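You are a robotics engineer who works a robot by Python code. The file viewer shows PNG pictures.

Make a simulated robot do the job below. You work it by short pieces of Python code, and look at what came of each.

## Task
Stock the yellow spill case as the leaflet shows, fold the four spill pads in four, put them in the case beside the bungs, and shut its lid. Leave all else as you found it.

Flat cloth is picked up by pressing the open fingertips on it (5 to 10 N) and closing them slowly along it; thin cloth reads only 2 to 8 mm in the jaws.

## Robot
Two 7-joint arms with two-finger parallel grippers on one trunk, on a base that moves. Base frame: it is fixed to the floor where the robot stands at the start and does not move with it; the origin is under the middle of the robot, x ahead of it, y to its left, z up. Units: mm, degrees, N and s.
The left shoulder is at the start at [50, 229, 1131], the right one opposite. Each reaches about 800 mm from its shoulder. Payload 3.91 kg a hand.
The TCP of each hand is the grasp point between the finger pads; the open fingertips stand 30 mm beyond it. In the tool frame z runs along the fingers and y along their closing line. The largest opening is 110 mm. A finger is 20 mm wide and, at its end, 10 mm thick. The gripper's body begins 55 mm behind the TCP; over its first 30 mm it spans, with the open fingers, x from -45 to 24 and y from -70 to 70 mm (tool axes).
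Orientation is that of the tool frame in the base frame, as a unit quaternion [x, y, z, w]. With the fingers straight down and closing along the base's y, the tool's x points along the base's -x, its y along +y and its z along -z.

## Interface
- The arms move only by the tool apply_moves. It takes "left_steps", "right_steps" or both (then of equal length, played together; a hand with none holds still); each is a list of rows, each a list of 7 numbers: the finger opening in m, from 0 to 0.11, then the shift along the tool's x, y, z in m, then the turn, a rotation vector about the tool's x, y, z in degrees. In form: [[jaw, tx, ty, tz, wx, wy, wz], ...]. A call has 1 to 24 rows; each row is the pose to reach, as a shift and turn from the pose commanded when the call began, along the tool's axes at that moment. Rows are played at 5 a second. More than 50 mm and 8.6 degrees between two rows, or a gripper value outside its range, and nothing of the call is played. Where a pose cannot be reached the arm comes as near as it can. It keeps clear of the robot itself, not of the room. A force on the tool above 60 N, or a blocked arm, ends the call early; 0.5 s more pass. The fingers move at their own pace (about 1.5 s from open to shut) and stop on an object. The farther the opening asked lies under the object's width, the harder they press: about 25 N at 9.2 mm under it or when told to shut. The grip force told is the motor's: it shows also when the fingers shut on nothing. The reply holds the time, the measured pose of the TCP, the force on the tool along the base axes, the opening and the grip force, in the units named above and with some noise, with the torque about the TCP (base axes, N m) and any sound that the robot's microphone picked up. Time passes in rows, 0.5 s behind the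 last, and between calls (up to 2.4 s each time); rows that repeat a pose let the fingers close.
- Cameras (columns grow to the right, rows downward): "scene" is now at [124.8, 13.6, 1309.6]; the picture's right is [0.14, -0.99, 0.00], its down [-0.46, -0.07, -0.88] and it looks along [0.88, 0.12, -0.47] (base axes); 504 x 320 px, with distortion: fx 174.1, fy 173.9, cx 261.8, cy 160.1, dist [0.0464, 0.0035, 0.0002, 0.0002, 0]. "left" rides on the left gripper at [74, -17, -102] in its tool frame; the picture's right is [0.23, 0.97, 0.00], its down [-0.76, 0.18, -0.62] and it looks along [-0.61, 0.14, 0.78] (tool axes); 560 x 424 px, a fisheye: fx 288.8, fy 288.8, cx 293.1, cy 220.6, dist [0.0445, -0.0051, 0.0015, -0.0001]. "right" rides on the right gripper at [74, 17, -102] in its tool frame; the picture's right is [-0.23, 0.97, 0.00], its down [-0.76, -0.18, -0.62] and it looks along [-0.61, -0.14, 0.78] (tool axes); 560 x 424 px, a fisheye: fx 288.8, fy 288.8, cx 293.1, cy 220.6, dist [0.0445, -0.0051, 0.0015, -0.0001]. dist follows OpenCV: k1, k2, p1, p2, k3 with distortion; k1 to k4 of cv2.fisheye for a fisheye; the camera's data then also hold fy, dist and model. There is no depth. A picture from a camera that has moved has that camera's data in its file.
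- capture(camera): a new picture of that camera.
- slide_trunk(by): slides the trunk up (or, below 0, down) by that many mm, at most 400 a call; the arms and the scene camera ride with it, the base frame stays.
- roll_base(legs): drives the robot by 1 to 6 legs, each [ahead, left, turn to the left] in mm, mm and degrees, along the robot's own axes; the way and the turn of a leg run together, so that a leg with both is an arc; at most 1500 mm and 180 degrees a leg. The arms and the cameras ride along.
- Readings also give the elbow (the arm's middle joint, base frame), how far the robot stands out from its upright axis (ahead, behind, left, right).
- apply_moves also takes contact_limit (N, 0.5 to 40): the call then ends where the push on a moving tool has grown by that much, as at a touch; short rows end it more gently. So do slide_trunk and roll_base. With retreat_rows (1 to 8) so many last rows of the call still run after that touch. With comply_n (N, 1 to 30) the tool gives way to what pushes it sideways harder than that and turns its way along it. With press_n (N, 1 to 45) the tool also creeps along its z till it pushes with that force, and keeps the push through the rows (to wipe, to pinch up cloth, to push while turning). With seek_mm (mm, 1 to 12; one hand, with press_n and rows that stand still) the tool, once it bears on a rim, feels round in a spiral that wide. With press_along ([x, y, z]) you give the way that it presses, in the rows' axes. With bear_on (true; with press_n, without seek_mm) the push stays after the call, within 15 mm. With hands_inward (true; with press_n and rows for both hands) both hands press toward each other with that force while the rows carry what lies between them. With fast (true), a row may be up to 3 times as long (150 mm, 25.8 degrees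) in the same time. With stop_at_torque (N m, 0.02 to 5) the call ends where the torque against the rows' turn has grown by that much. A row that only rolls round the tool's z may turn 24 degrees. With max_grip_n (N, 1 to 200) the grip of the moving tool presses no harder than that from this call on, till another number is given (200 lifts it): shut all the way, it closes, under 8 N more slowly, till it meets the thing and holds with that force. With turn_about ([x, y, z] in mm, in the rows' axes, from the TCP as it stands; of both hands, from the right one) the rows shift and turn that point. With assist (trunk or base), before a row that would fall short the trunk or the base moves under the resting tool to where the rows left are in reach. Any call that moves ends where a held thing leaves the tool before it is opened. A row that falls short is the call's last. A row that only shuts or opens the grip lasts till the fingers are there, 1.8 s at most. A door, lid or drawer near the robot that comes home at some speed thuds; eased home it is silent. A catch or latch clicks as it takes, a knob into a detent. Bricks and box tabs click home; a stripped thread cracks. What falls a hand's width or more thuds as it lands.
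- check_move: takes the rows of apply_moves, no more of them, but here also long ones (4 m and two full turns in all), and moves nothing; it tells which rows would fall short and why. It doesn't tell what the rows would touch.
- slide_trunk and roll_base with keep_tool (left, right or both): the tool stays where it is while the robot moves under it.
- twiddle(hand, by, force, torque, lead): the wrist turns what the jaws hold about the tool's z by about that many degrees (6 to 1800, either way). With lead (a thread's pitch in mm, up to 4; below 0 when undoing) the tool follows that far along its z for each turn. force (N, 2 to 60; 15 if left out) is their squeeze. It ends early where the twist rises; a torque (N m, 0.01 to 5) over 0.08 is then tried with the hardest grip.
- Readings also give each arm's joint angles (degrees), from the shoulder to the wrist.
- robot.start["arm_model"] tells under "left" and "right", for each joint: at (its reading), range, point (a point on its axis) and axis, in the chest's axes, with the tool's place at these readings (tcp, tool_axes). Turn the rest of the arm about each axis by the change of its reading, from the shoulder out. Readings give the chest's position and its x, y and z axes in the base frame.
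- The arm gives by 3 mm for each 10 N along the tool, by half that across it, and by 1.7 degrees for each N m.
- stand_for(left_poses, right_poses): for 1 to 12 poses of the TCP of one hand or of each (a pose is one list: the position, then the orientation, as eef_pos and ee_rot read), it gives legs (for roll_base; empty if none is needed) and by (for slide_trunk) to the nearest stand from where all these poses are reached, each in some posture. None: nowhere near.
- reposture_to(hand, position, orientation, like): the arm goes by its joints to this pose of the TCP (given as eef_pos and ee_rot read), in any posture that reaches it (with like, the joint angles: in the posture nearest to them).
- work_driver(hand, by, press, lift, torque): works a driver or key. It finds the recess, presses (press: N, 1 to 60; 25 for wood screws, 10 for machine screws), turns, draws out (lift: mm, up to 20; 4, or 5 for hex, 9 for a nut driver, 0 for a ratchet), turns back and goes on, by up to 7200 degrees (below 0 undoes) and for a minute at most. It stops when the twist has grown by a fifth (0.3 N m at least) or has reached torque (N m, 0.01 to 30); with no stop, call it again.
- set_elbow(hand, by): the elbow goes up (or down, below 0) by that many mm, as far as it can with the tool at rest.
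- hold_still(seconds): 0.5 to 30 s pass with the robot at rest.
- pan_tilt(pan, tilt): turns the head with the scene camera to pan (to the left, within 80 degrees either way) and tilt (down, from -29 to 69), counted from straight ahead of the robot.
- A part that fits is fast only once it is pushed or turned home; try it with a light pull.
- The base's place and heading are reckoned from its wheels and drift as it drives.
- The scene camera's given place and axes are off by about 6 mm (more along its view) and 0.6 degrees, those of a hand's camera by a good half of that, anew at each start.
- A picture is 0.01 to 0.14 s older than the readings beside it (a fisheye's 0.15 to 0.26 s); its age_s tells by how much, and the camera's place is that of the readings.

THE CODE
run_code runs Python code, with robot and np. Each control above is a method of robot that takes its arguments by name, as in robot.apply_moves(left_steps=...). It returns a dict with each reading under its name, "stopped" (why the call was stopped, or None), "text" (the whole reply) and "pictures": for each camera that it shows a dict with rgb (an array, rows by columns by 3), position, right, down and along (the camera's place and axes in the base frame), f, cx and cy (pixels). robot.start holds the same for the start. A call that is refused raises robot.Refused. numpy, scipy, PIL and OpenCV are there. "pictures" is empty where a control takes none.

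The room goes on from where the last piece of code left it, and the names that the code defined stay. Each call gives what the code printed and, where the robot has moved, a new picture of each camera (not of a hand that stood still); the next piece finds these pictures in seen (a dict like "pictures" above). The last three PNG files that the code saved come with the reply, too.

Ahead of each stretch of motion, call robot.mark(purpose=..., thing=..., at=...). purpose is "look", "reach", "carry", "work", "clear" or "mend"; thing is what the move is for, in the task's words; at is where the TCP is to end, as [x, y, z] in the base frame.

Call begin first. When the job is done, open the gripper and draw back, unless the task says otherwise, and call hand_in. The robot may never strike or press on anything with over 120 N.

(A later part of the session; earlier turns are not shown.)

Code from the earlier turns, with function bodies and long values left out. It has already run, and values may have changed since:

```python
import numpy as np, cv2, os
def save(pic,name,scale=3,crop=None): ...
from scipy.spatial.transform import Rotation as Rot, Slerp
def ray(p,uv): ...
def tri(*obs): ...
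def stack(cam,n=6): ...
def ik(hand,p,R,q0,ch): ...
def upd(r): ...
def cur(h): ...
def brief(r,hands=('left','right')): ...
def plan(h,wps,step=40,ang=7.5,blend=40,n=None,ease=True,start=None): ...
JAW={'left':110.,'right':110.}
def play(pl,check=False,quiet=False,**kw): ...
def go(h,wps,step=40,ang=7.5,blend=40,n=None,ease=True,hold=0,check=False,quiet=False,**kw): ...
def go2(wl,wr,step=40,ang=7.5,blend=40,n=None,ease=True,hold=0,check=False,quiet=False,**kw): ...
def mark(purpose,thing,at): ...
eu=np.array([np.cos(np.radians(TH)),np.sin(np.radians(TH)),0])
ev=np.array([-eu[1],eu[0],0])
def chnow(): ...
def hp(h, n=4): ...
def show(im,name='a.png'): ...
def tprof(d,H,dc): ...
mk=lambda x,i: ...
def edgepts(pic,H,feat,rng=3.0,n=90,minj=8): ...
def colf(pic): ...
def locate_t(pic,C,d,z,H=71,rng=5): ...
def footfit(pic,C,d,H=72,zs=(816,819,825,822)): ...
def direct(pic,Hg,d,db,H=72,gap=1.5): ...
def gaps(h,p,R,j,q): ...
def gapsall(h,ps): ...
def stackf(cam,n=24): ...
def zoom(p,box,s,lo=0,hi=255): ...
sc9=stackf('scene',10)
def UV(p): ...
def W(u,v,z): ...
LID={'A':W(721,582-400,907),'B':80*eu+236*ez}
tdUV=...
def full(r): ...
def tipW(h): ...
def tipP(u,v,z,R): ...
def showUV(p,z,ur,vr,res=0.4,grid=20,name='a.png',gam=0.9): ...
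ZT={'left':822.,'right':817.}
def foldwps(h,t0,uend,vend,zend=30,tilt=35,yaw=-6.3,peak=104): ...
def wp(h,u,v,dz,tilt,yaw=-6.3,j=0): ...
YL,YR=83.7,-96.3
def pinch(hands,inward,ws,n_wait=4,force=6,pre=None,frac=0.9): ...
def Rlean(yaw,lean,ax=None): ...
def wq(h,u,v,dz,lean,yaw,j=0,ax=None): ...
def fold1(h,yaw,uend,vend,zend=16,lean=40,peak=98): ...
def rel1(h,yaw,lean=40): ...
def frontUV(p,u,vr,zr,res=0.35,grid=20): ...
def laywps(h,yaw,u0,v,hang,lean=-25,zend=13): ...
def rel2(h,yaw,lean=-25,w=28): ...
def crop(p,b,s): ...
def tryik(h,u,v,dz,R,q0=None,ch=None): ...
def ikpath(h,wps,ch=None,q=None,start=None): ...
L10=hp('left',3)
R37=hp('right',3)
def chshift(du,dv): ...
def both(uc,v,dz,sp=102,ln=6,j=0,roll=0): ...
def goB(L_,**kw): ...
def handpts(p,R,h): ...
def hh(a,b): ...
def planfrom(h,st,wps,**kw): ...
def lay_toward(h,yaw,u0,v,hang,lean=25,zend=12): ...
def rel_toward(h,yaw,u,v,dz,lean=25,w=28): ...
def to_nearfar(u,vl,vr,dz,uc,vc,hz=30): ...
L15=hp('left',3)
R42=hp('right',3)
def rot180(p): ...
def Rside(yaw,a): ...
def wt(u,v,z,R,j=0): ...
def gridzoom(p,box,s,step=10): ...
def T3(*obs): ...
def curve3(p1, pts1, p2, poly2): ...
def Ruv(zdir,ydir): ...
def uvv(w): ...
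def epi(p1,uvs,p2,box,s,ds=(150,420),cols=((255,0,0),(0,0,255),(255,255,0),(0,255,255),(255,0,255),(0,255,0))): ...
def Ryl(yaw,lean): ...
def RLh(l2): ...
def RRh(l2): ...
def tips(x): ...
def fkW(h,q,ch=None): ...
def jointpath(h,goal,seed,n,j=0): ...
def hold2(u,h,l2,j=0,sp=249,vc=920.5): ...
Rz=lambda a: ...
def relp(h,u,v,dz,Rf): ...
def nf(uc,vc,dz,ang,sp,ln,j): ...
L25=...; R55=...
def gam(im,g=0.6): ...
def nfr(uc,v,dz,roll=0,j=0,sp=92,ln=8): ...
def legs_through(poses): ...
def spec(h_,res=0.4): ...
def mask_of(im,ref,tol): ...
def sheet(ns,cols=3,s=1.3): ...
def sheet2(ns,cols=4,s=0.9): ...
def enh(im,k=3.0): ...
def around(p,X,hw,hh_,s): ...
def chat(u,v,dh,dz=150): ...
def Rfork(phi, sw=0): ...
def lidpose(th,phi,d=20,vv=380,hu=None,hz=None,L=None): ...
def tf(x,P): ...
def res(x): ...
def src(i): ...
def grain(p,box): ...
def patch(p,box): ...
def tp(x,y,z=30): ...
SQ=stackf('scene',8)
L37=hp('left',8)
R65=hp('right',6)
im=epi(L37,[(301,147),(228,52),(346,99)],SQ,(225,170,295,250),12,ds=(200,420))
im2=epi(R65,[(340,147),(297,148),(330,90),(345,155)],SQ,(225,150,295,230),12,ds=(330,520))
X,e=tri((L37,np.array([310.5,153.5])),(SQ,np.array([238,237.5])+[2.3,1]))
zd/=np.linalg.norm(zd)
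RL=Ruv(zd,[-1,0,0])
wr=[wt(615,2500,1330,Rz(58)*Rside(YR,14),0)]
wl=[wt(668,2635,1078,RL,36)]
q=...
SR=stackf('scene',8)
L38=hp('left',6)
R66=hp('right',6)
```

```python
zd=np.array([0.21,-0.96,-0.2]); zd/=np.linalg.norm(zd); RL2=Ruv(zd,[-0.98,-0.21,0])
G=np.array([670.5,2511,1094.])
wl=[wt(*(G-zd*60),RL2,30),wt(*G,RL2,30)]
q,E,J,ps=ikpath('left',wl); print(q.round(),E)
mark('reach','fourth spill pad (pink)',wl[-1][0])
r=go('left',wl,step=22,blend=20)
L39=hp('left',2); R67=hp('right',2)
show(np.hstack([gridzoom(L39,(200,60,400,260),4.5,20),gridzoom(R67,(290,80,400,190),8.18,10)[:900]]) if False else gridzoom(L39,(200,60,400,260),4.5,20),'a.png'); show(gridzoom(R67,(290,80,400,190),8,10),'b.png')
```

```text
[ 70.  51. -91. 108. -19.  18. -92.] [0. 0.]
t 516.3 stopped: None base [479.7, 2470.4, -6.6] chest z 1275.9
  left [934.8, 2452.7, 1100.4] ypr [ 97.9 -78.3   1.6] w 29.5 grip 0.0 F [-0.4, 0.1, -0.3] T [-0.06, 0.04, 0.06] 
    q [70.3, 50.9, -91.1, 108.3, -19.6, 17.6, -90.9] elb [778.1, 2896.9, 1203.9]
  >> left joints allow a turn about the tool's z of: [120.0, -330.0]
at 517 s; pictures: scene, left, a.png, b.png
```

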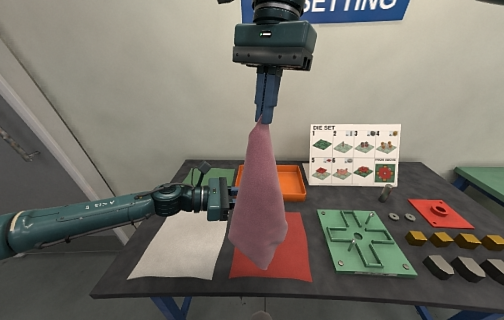

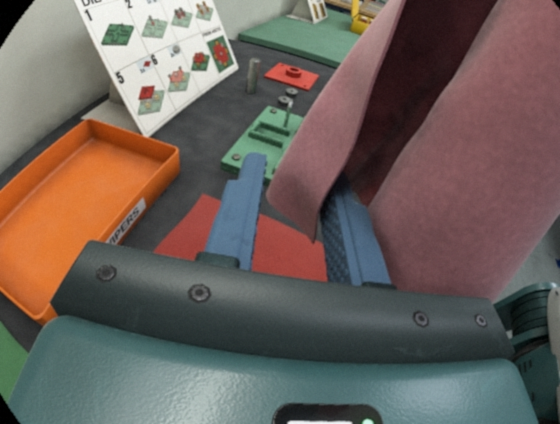

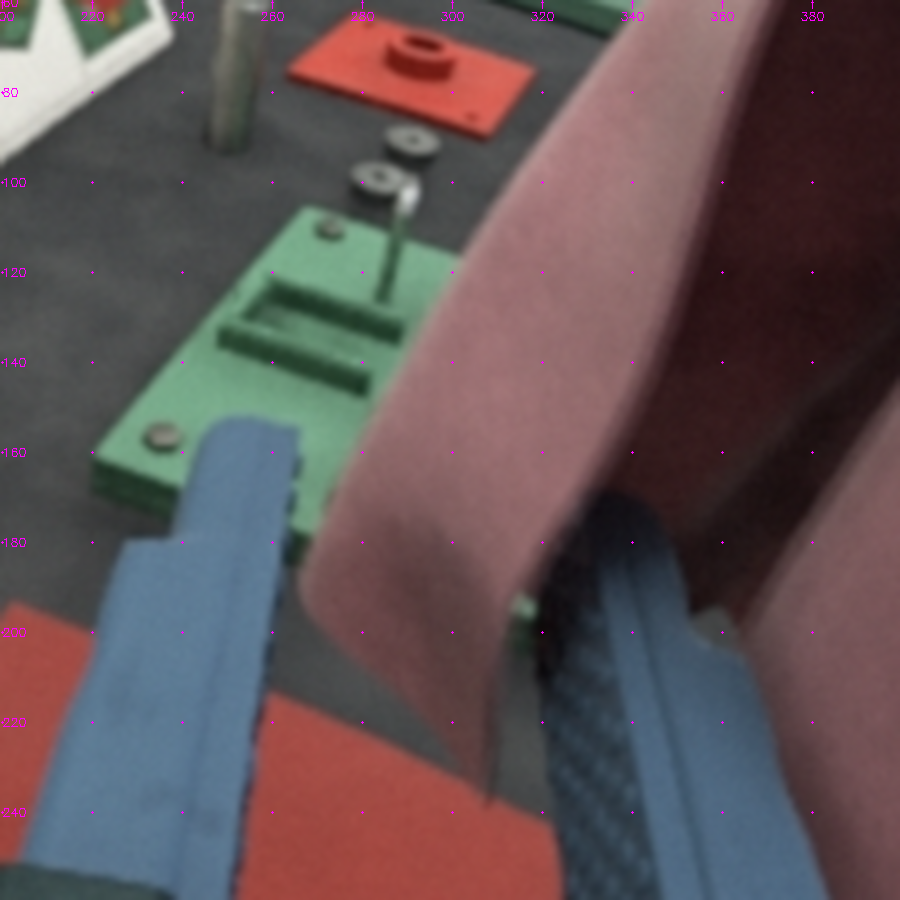

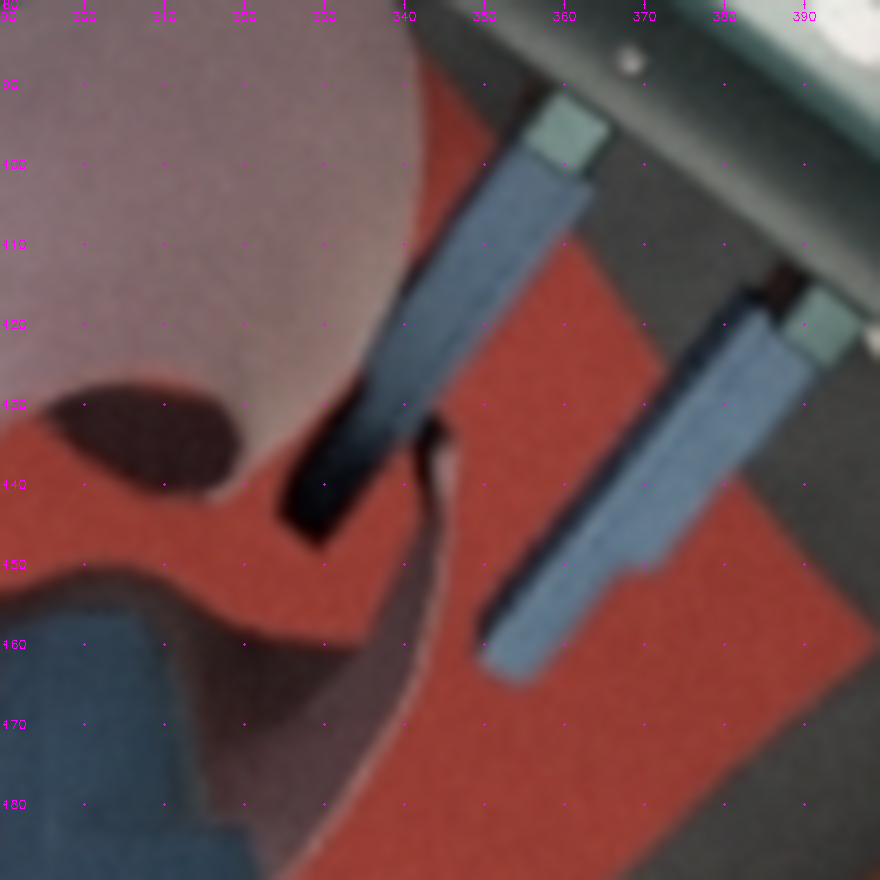

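```python
p,R,w=cur('left'); X,e=tri((L39,np.array([308.3,238.])),(R67,np.array([343,131.]))); print('corner in tool',R.inv().apply(X-p).round(1),e)
def RLp(l2): return Rlean(YL,l2)
def RRp(l2,yw=32,ln=26): return Rot.from_rotvec(-np.radians(l2)*ev)*Rside(yw,ln)
def holdp(u,h,l2,vc,j=0,sp=256,zt=0,**k):
    return wt(u,vc+sp/2,ZT['left']+h+zt,RLp(l2),j),wt(u,vc-sp/2,ZT['right']+h+zt,RRp(l2,**k),j)
for yw,ln in ((20,26),(32,26),(40,20),(45,26)):
    ch=chat(105,930,0,-150); q=np.array([108,46,-82,103,-78,80,-165.]); o=[]
    for u,h,l2 in [(545,305,12),(488,283,5),(525,252,3),(645,133,0),(620,112,6),(575,66,16),(535,12,22)]:
        x=holdp(u,h,l2,930,yw=yw,ln=ln)[1]; q,ep,er,J=ik('right',x[0],x[1],q,ch); o.append((float(ep),float(er),int(q[6])))
    print(yw,ln,o,'low',handpts(x[0],x[1],'right')[:,2].min().round())
Hl,Hr=holdp(650,305,12,2508,zt=150)
wl=[wt(680,2578,1128,Rz(6)*Rside(YL,-56)),wt(668,2625,1205,Rside(YL,-26)),Hl]
wr=[wt(622,2452,1325,RRp(3,-12,18)),wt(638,2406,1302,RRp(8,14,23)),Hr]
j0=JAW['left']; JAW['left']=0
n=16; a=plan('left',wl,30,8,30,n=n); b=plan('right',wr,30,8,30,n=n); JAW['left']=j0
print([int(np.linalg.norm(tips(x)-tips(y))) for x,y in zip(a,b)],hh(a,b))
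_=play({'left':a,'right':b},check=True)
```

```text
corner in tool [-16.9   9.1   6.8] [2.7, 1.0]
20 26 [(0.0, 0.0, -148), (0.0, 0.0, -141), (0.0, 0.0, -147), (0.0, 0.0, -166), (0.0, 0.0, -162), (0.0, 0.0, -151), (0.0, 0.0, -140)] low 875.0
32 26 [(0.0, 0.0, -160), (0.0, 0.0, -153), (0.0, 0.0, -158), (7.4, 3.7, -169), (2.6, 1.4, -169), (0.0, 0.0, -166), (0.0, 0.0, -160)] low 874.0
40 20 [(0.0, 0.0, -165), (0.0, 0.0, -158), (0.0, 0.0, -163), (14.4, 7.3, -169), (7.3, 4.1, -169), (0.0, 0.0, -166), (0.0, 0.0, -157)] low 882.0
45 26 [(0.0, 0.0, -169), (0.0, 0.0, -162), (0.0, 0.0, -168), (22.6, 12.0, -169), (15.8, 9.1, -169), (3.6, 2.3, -169), (0.0, 0.0, -155)] low 872.0
[238, 233, 231, 231, 229, 227, 225, 225, 226, 229, 232, 235, 239, 244, 252, 256] [202, 195, 191, 188, 183, 177, 169, 161, 154, 147, 141, 135, 129, 126, 126, 127]
16 rows; every row is in reach
at 519 s; pictures: scene
```

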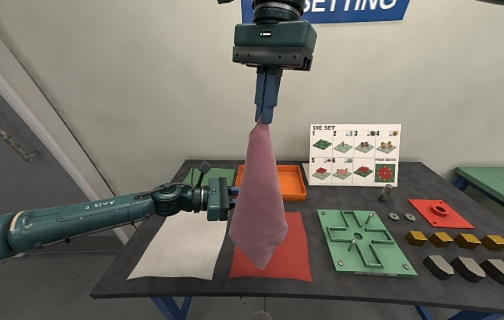

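```python
p,R,w=cur('left'); pc=p+R.apply([-4,2,0])
mark('work','fourth spill pad (pink)',Hl[0])
r=play({'left':[(pc,R,18),(pc,R,8),(pc,R,0),(pc,R,0),(pc,R,0)]})
if 0.8<cur('left')[2]<7:
    n=16; a=plan('left',wl,30,8,30,n=n); b=plan('right',wr,30,8,30,n=n)
    r=play({'left':a,'right':b})
    _=stack('scene',20); SS=stackf('scene',6)
    show(gridzoom(SS,(160,80,360,270),6,10),'a.png')
    show(np.hstack([zoom(hp('left',2),(150,0,450,270),2.5),zoom(hp('right',2),(150,0,450,270),2.5)]),'b.png')
```

```text
t 525.1 stopped: None base [479.7, 2470.4, -6.6] chest z 1275.9
  left [932.8, 2454.0, 1096.5] ypr [ 97.6 -78.4   1.4] w 2.2 grip 10.1 F [-0.6, 0.3, 0.2] T [0.01, 0.03, 0.07] 
    q [69.3, 51.1, -90.7, 108.5, -19.7, 17.5, -91.6] elb [776.1, 2897.9, 1200.9]
  >> left joints allow a turn about the tool's z of: [120.0, -330.0]
t 528.8 stopped: None base [479.7, 2470.4, -6.6] chest z 1274.4
  left [924.9, 2551.5, 1305.4] ypr [ 83.9  -0.  -12. ] w 2.2 grip 10.3 F [0.0, -0.4, -0.6] T [0.04, 0.03, -0.01] 
    q [147.3, 29.4, -122.9, 101.1, -53.0, 78.1, -33.4] elb [729.1, 2811.9, 1502.9]
  right [896.2, 2283.5, 1298.2] ypr [31.8 25.7 13.2] w 2.0 grip 25.1 F [-0.1, 0.5, -0.7] T [0.03, 0.02, -0.05] 
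    q [118.5, 51.1, -89.9, 106.1, -61.9, 77.5, -162.9] elb [659.0, 1989.8, 1375.0]
  >> left joints allow a turn about the tool's z of: [150.0, -220.0]
  >> right joints allow a turn about the tool's z of: [360.0, -10.0]
at 530 s; pictures: scene, right, left, a.png, b.png
```

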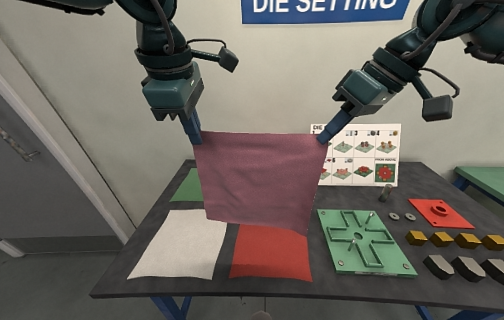

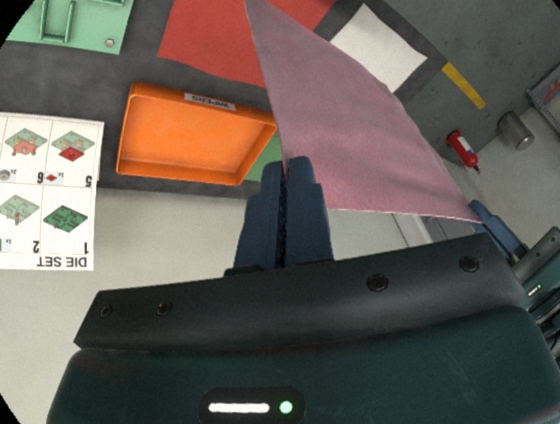

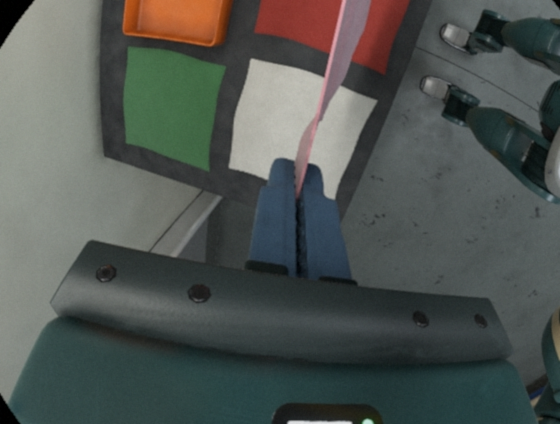

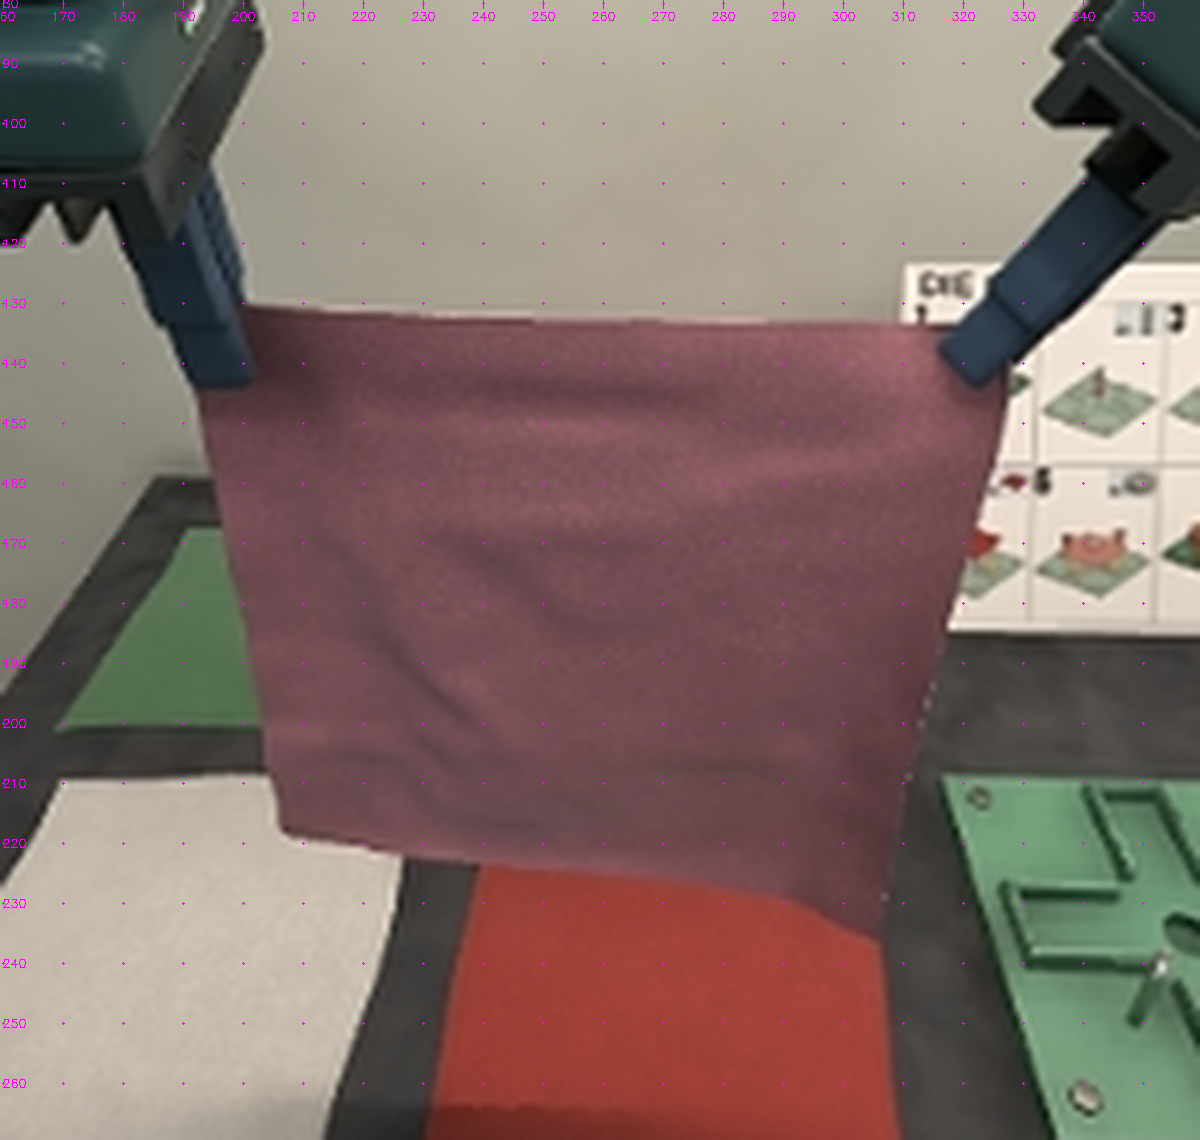

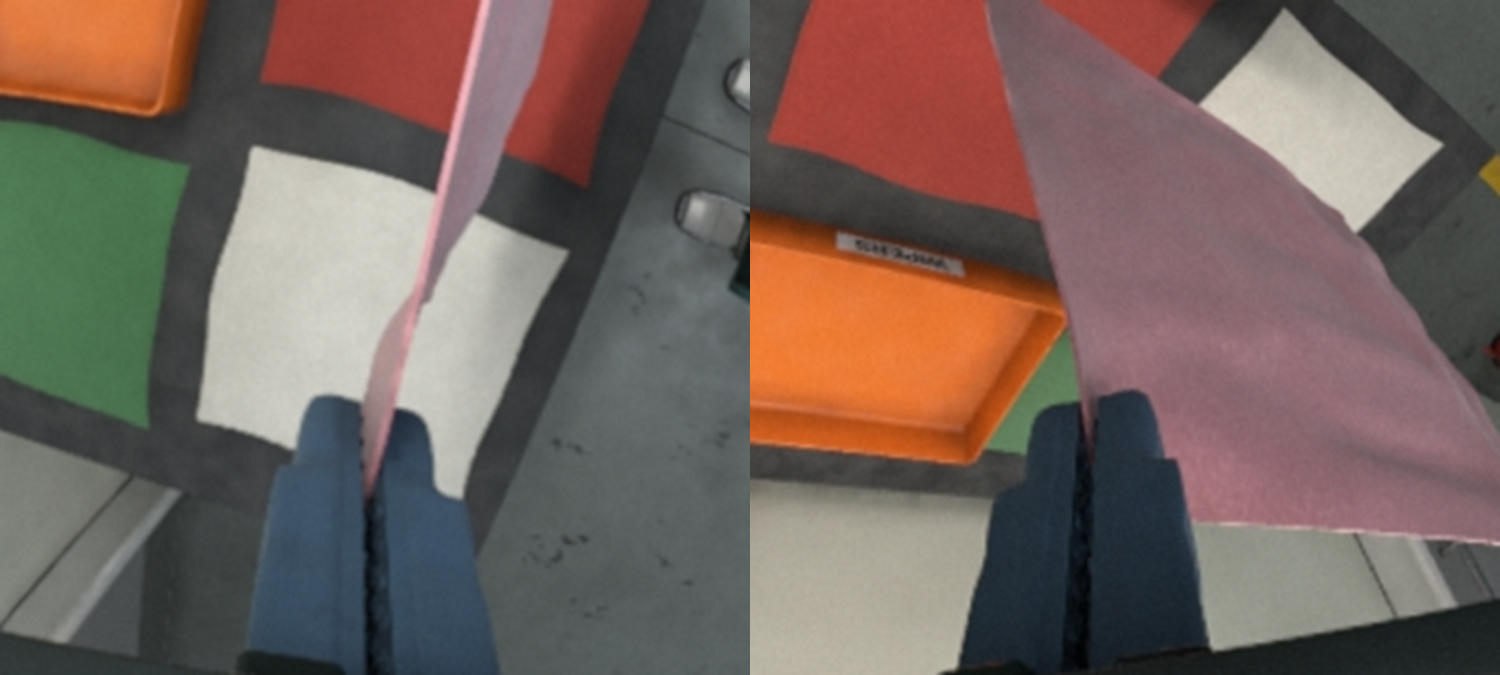

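```python
def onu(p,uv,u):
    d=ray(p,np.array(uv,float)); o=p['position']; return UV(o+d*(u-o@eu)/(d@eu))
tl,bl,tr_=onu(SS,(190.5,130),648),onu(SS,(206.5,218.5),655),onu(SS,(328.5,133.5),645); print(tl.round(),bl.round(),tr_.round(),'side',np.linalg.norm(tl-bl).round(),'top',np.linalg.norm(tl-tr_).round())
lg=legs_through([(185,1730,-6.4),(157,955,-6.2)]); print(np.round(lg,1))
mark('carry','fourth spill pad (pink)',W(597,1083,1305))
r=upd(robot.roll_base(legs=lg)); brief(r)
_=stack('scene',15); SU=stackf('scene',6); save(SU,'a.png',3)
show(tdUV(SU,818,(400,1000),(450,1450),res=0.8,grid=50,gam=0.9),'b.png')
print(tipW('left').round(),tipW('right').round())
```

```text
[ 648. 2645. 1301.] [ 655. 2664. 1024.] [ 645. 2376. 1294.] side 277.0 top 269.0
[[ -21.  -777.9    0.2]
 [ -26.6 -775.     0.2]]
t 544.4 stopped: None base [253.7, 901.0, -6.8] chest z 1274.7
  left [698.8, 981.1, 1305.6] ypr [ 83.6  -0.1 -12.1] w 2.2 grip 10.2 F [0.1, -0.6, -0.7] T [0.05, 0.04, -0.02] 
    q [147.4, 29.5, -122.9, 101.1, -52.9, 78.1, -33.5] elb [502.9, 1242.1, 1503.2]
  right [670.4, 712.9, 1298.5] ypr [31.6 25.7 13.2] w 2.0 grip 25.8 F [-0.2, 0.9, -0.7] T [0.01, 0.01, -0.05] 
    q [118.5, 51.0, -89.9, 106.0, -61.9, 77.5, -162.8] elb [432.9, 420.1, 1375.1]
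[ 595. 1051. 1276.] [ 595.  794. 1272.]
at 545 s; pictures: scene, right, left, a.png, b.png
```

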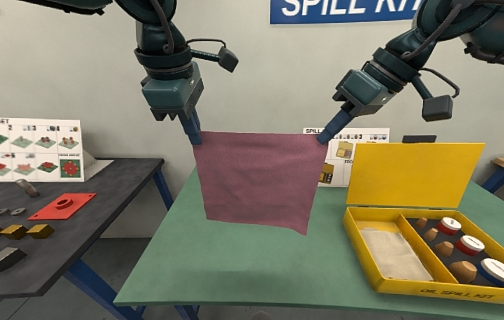

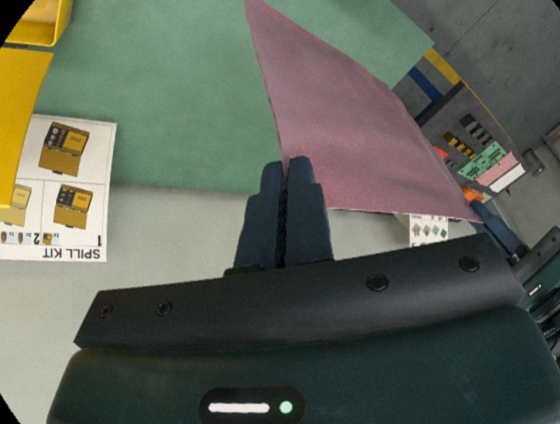

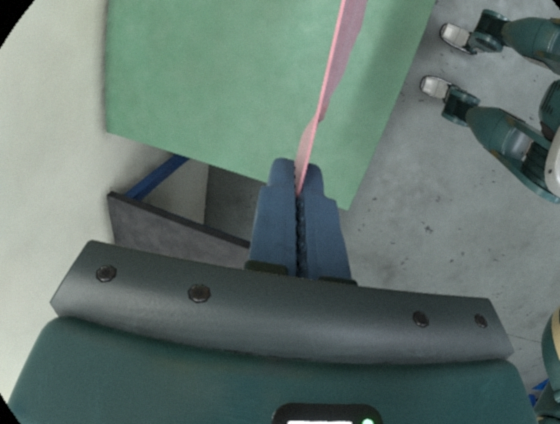

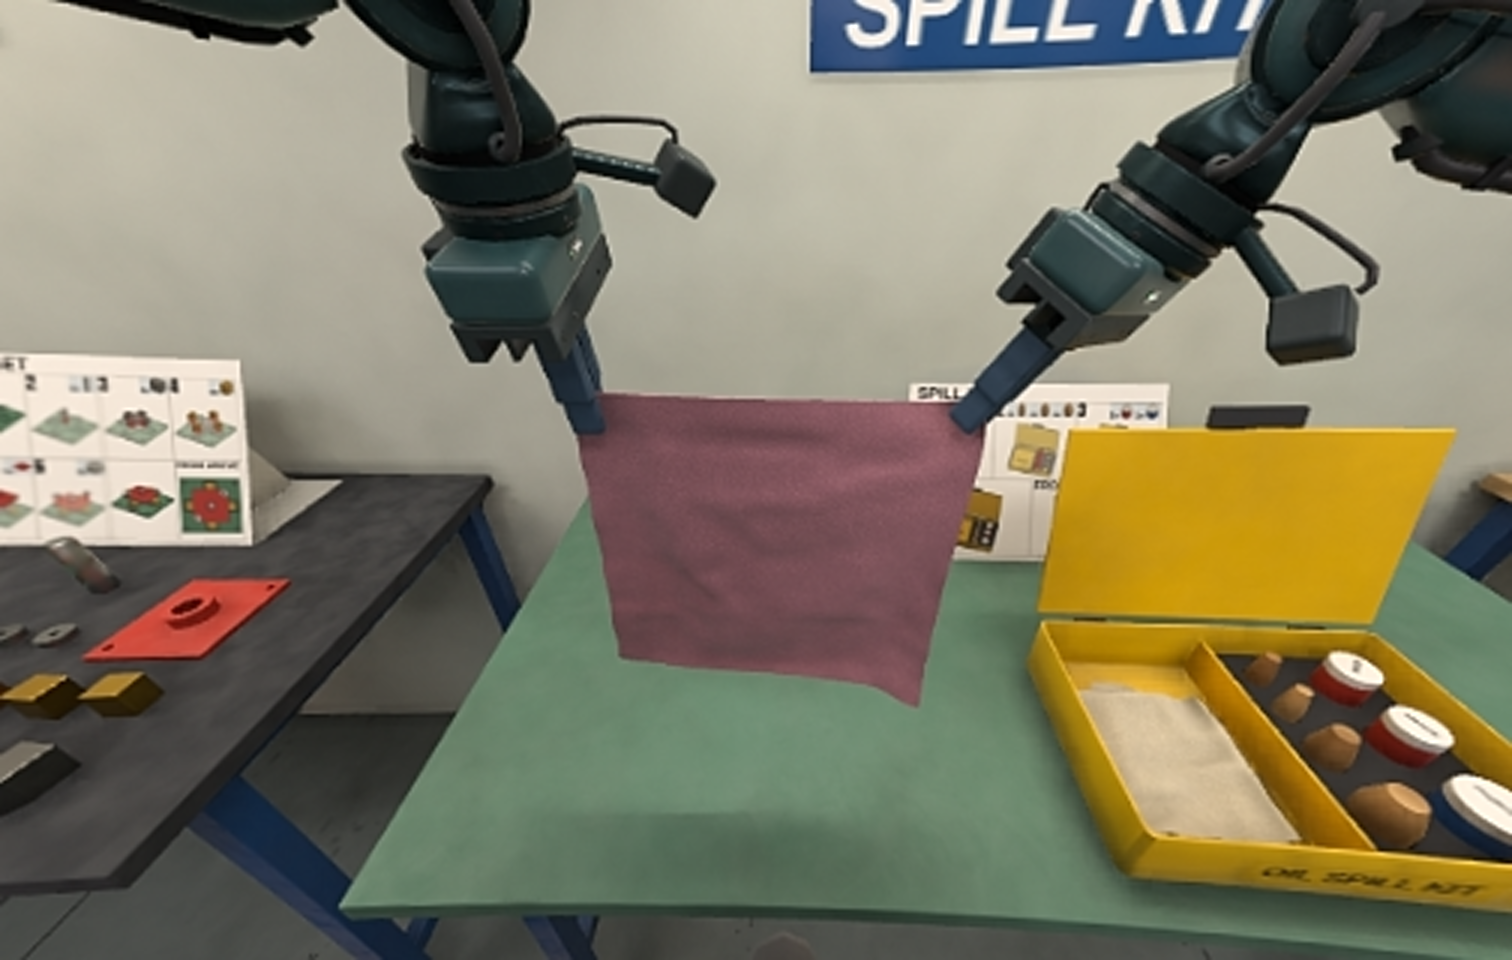

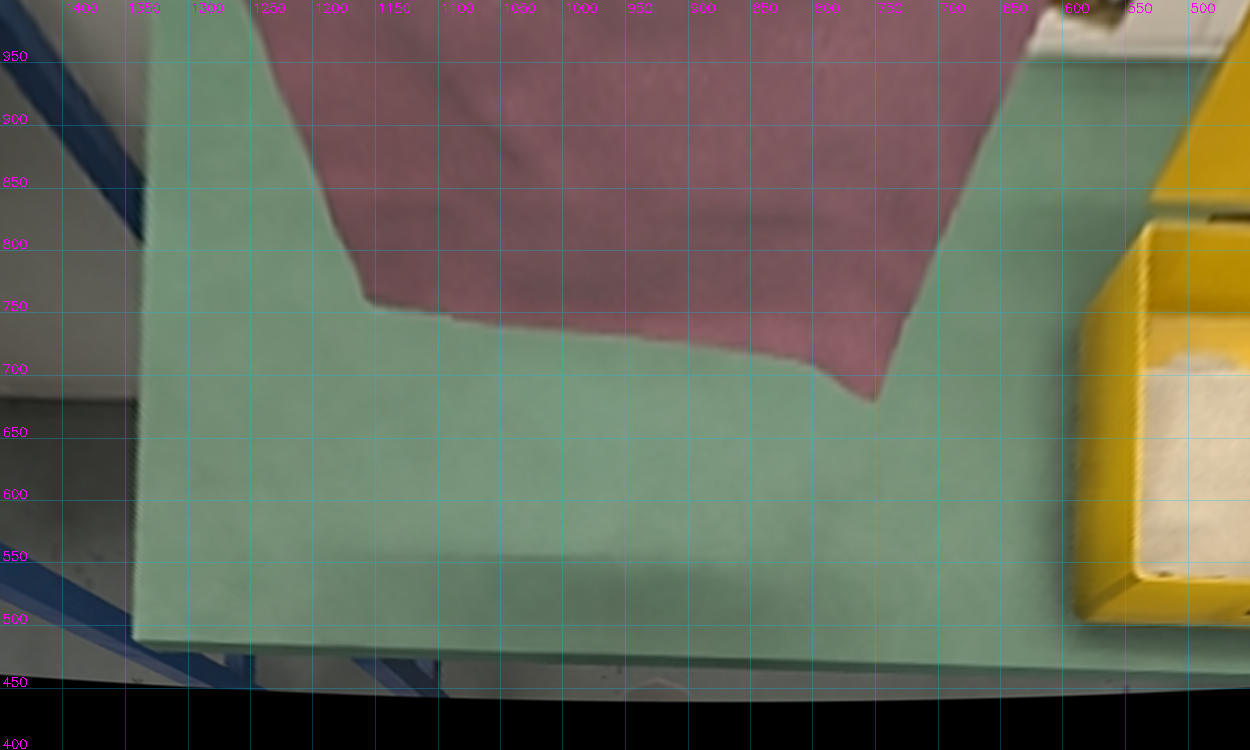

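```python
ims=[tdUV(p,822,(440,720),(v0,v0+420),0.5,20,1.0) for p,v0 in ((R55,730),(L25,730),(R37,560),(L10,560),(R42,860),(L15,860))]
show(np.vstack([np.hstack(ims[i:i+2]) for i in (0,2,4)]),'a.png')
show(tdUV(sc9,819,(400,820),(560,1300),0.5,20,1.0),'b.png')
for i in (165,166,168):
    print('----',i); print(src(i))
```

```text
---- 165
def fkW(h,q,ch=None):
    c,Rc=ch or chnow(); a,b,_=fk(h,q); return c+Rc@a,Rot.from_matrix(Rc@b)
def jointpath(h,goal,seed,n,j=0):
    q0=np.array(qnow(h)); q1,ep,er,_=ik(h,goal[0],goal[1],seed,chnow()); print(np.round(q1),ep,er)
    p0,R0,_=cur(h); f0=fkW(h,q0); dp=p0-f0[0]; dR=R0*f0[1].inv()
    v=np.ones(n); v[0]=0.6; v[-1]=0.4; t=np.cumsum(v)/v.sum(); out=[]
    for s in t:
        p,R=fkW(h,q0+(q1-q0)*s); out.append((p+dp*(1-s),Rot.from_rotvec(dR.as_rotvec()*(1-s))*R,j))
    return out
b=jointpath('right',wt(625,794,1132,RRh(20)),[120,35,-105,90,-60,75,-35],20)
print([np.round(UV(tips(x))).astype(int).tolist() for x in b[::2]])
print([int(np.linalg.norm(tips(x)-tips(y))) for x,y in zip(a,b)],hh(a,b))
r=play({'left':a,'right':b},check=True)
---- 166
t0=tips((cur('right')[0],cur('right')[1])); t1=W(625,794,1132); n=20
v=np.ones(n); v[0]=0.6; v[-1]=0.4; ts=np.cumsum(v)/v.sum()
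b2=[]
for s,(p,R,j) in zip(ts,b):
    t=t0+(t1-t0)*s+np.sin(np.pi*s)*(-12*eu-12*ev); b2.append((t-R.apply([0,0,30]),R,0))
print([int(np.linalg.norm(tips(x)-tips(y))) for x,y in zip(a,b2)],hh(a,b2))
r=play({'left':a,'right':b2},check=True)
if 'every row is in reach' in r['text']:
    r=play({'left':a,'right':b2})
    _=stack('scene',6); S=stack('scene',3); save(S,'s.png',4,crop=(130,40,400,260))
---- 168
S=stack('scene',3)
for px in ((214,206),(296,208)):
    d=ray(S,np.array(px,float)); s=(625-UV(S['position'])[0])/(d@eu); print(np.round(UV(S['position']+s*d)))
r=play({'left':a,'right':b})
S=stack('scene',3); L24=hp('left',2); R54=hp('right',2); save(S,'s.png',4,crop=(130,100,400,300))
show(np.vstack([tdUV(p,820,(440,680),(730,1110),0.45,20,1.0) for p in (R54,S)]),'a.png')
at 545 s; pictures: a.png, b.png
```

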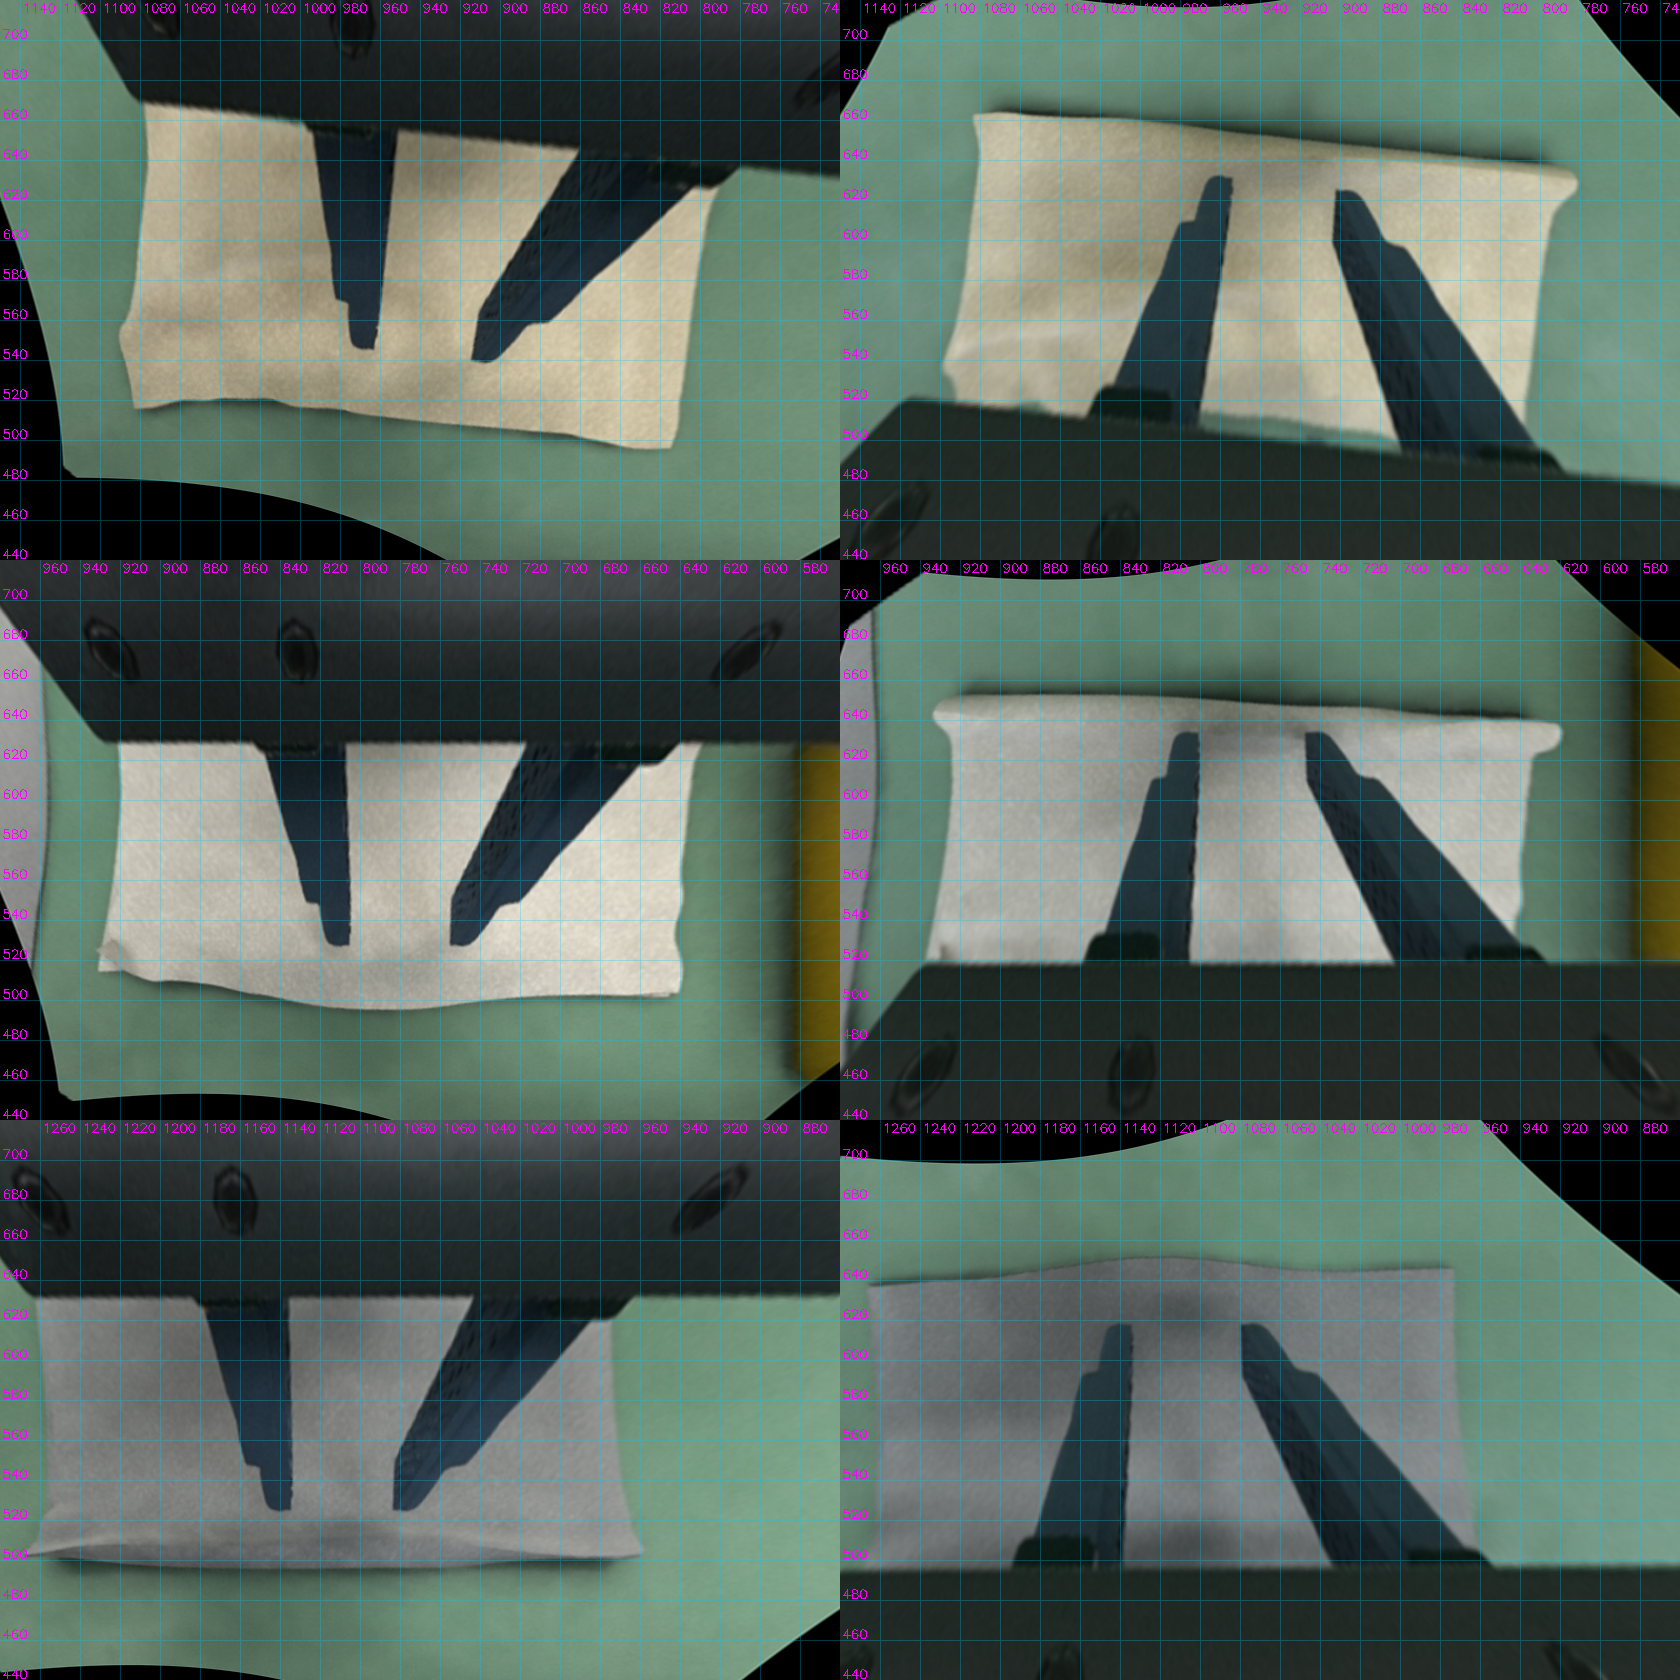

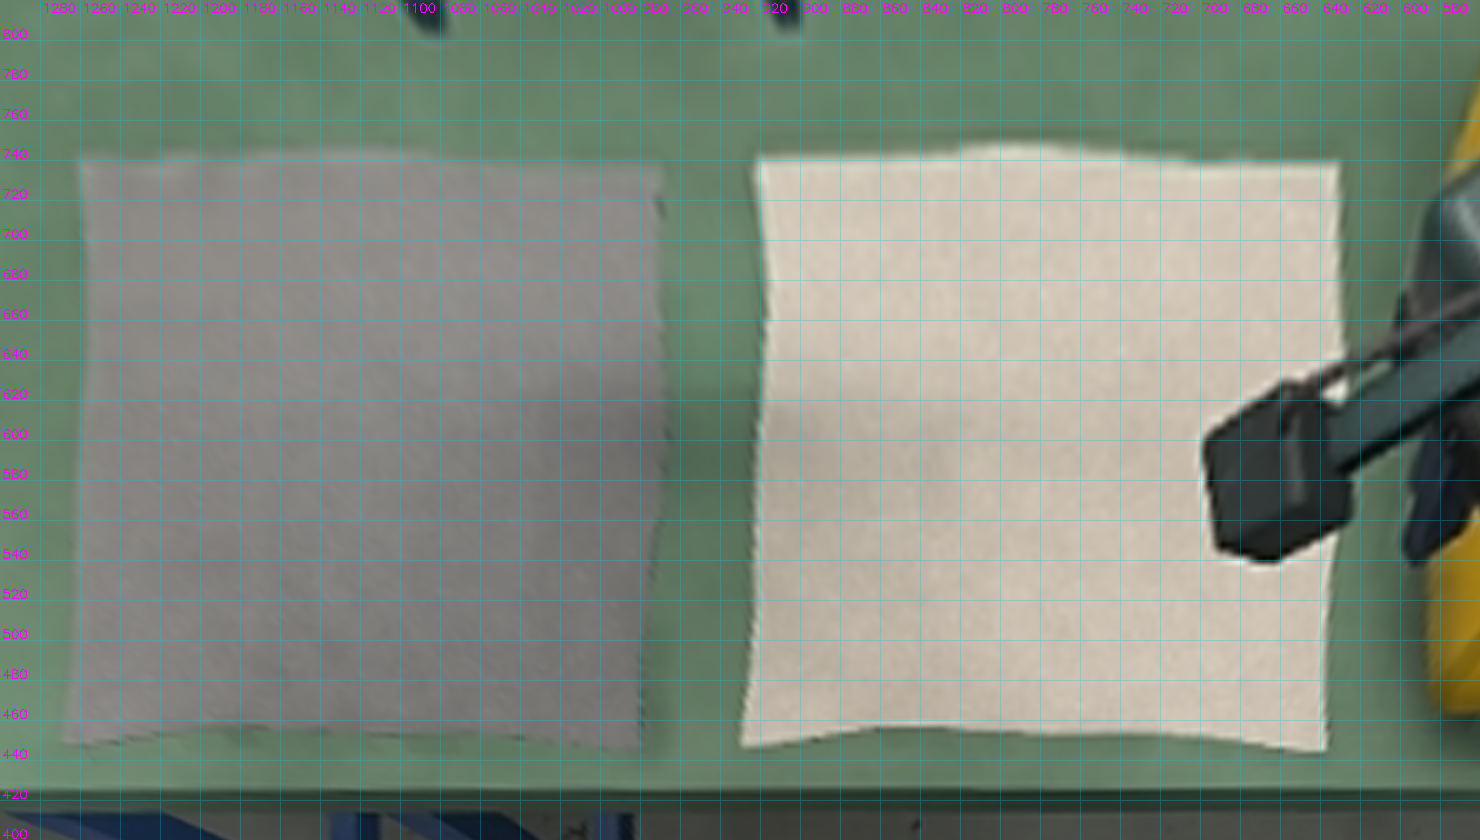

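```python
mark('work','fourth spill pad (pink)',W(630,922,915))
r=upd(robot.slide_trunk(by=-145)); print(r['stopped'],tipW('left').round(),tipW('right').round())
def hp2(u,h,l2,yw,dl=-8,vc=922,sp=255,j=0,ln=26):
    return wt(u,vc+sp/2,ZT['left']+h+dl,RLp(l2),j),wt(u,vc-sp/2,ZT['right']+h,RRp(l2,yw,ln),j)
u0=540
Lw=[hp2(u0+8,296,7,32),hp2(u0,280,5,32),hp2(u0+32,250,3,30),hp2(u0+153,128,0,20),hp2(u0+128,108,6,24),hp2(u0+86,66,16,32)]
n=len(plan('right',[x[1] for x in Lw],20,7.5,14))
a=plan('left',[x[0] for x in Lw],20,7.5,14,n=n); b=plan('right',[x[1] for x in Lw],20,7.5,14,n=n)
print(n,[int(np.linalg.norm(tips(x)-tips(y))) for x,y in zip(a,b)],[int(UV(tips(x))[0]-UV(tips(y))[0]) for x,y in zip(a,b)])
print([np.round(UV(tips(x))[[0,2]]).astype(int).tolist() for x in b])
LID['A']=W(760,185,910); gapsall('right',b)
print('min v of right hand',min((handpts(x[0],x[1],'right')@ev).min() for x in b).round())
r=play({'left':a,'right':b},check=True)
```

```text
None [ 595. 1050. 1133.] [ 595.  793. 1128.]
20 [256, 255, 255, 255, 255, 255, 255, 255, 255, 255, 255, 255, 255, 255, 255, 255, 255, 255, 255, 255] [0, 1, 1, -1, -1, -1, -1, 0, 0, 0, 0, 0, 0, 0, 0, 0, 0, 0, 0, 0]
[[583, 1125], [564, 1118], [546, 1109], [546, 1091], [560, 1078], [574, 1065], [588, 1051], [602, 1037], [615, 1023], [629, 1010], [642, 996], [656, 982], [670, 968], [683, 955], [684, 938], [670, 926], [657, 914], [644, 901], [631, 888], [626, 883]]
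min body/cam/arm gap [132. 189. 124.] ik 0.0 q7 -169.0 -157.0
min v of right hand 645.0
20 rows; every row is in reach
at 547 s; pictures: scene, right, left
```

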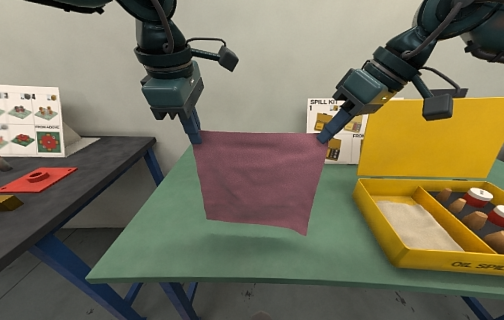

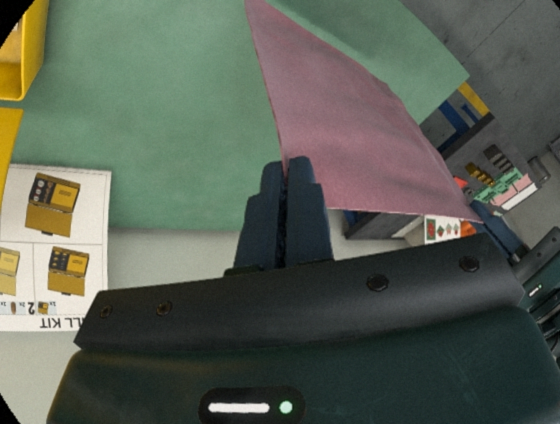

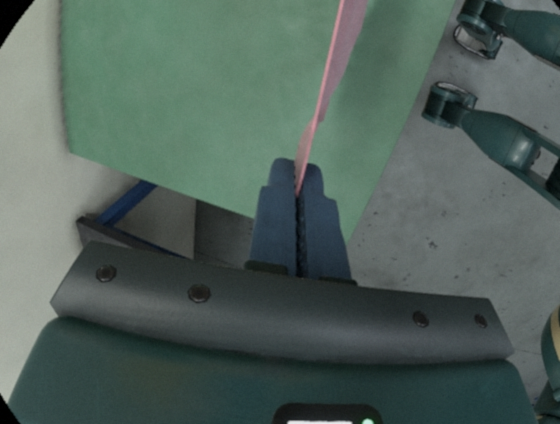

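```python
r=play({'left':a,'right':b})
SV=stack('scene',3); L40=hp('left',2); R68=hp('right',2); save(SV,'s.png',4,crop=(130,100,400,300))
show(np.vstack([tdUV(p,820,(480,740),(730,1110),0.45,20,1.0) for p in (R68,L40,SV)]),'a.png')
```

```text
t 551.5 stopped: None base [253.7, 900.8, -6.8] chest z 1128.7
  left [727.4, 976.8, 907.4] ypr [ 83.8  -0.2 -15.7] w 2.2 grip 10.8 F [-0.1, -0.3, 0.1] T [0.06, 0.04, -0.01] 
    q [114.6, 30.7, -127.2, 111.5, -95.0, 56.8, -9.6] elb [599.1, 1236.9, 1232.0]
  right [699.6, 709.8, 907.5] ypr [32.9 28.3 10.7] w 2.0 grip 25.1 F [0.0, 0.3, -0.4] T [0.01, 0.05, -0.04] 
    q [95.3, 52.4, -107.3, 112.0, -90.6, 46.5, -163.5] elb [450.9, 412.1, 1142.1]
  >> left joints allow a turn about the tool's z of: [160.0, -180.0]
  >> right joints allow a turn about the tool's z of: [330.0, 0.0]
at 552 s; pictures: scene, right, left, s.png, a.png
```

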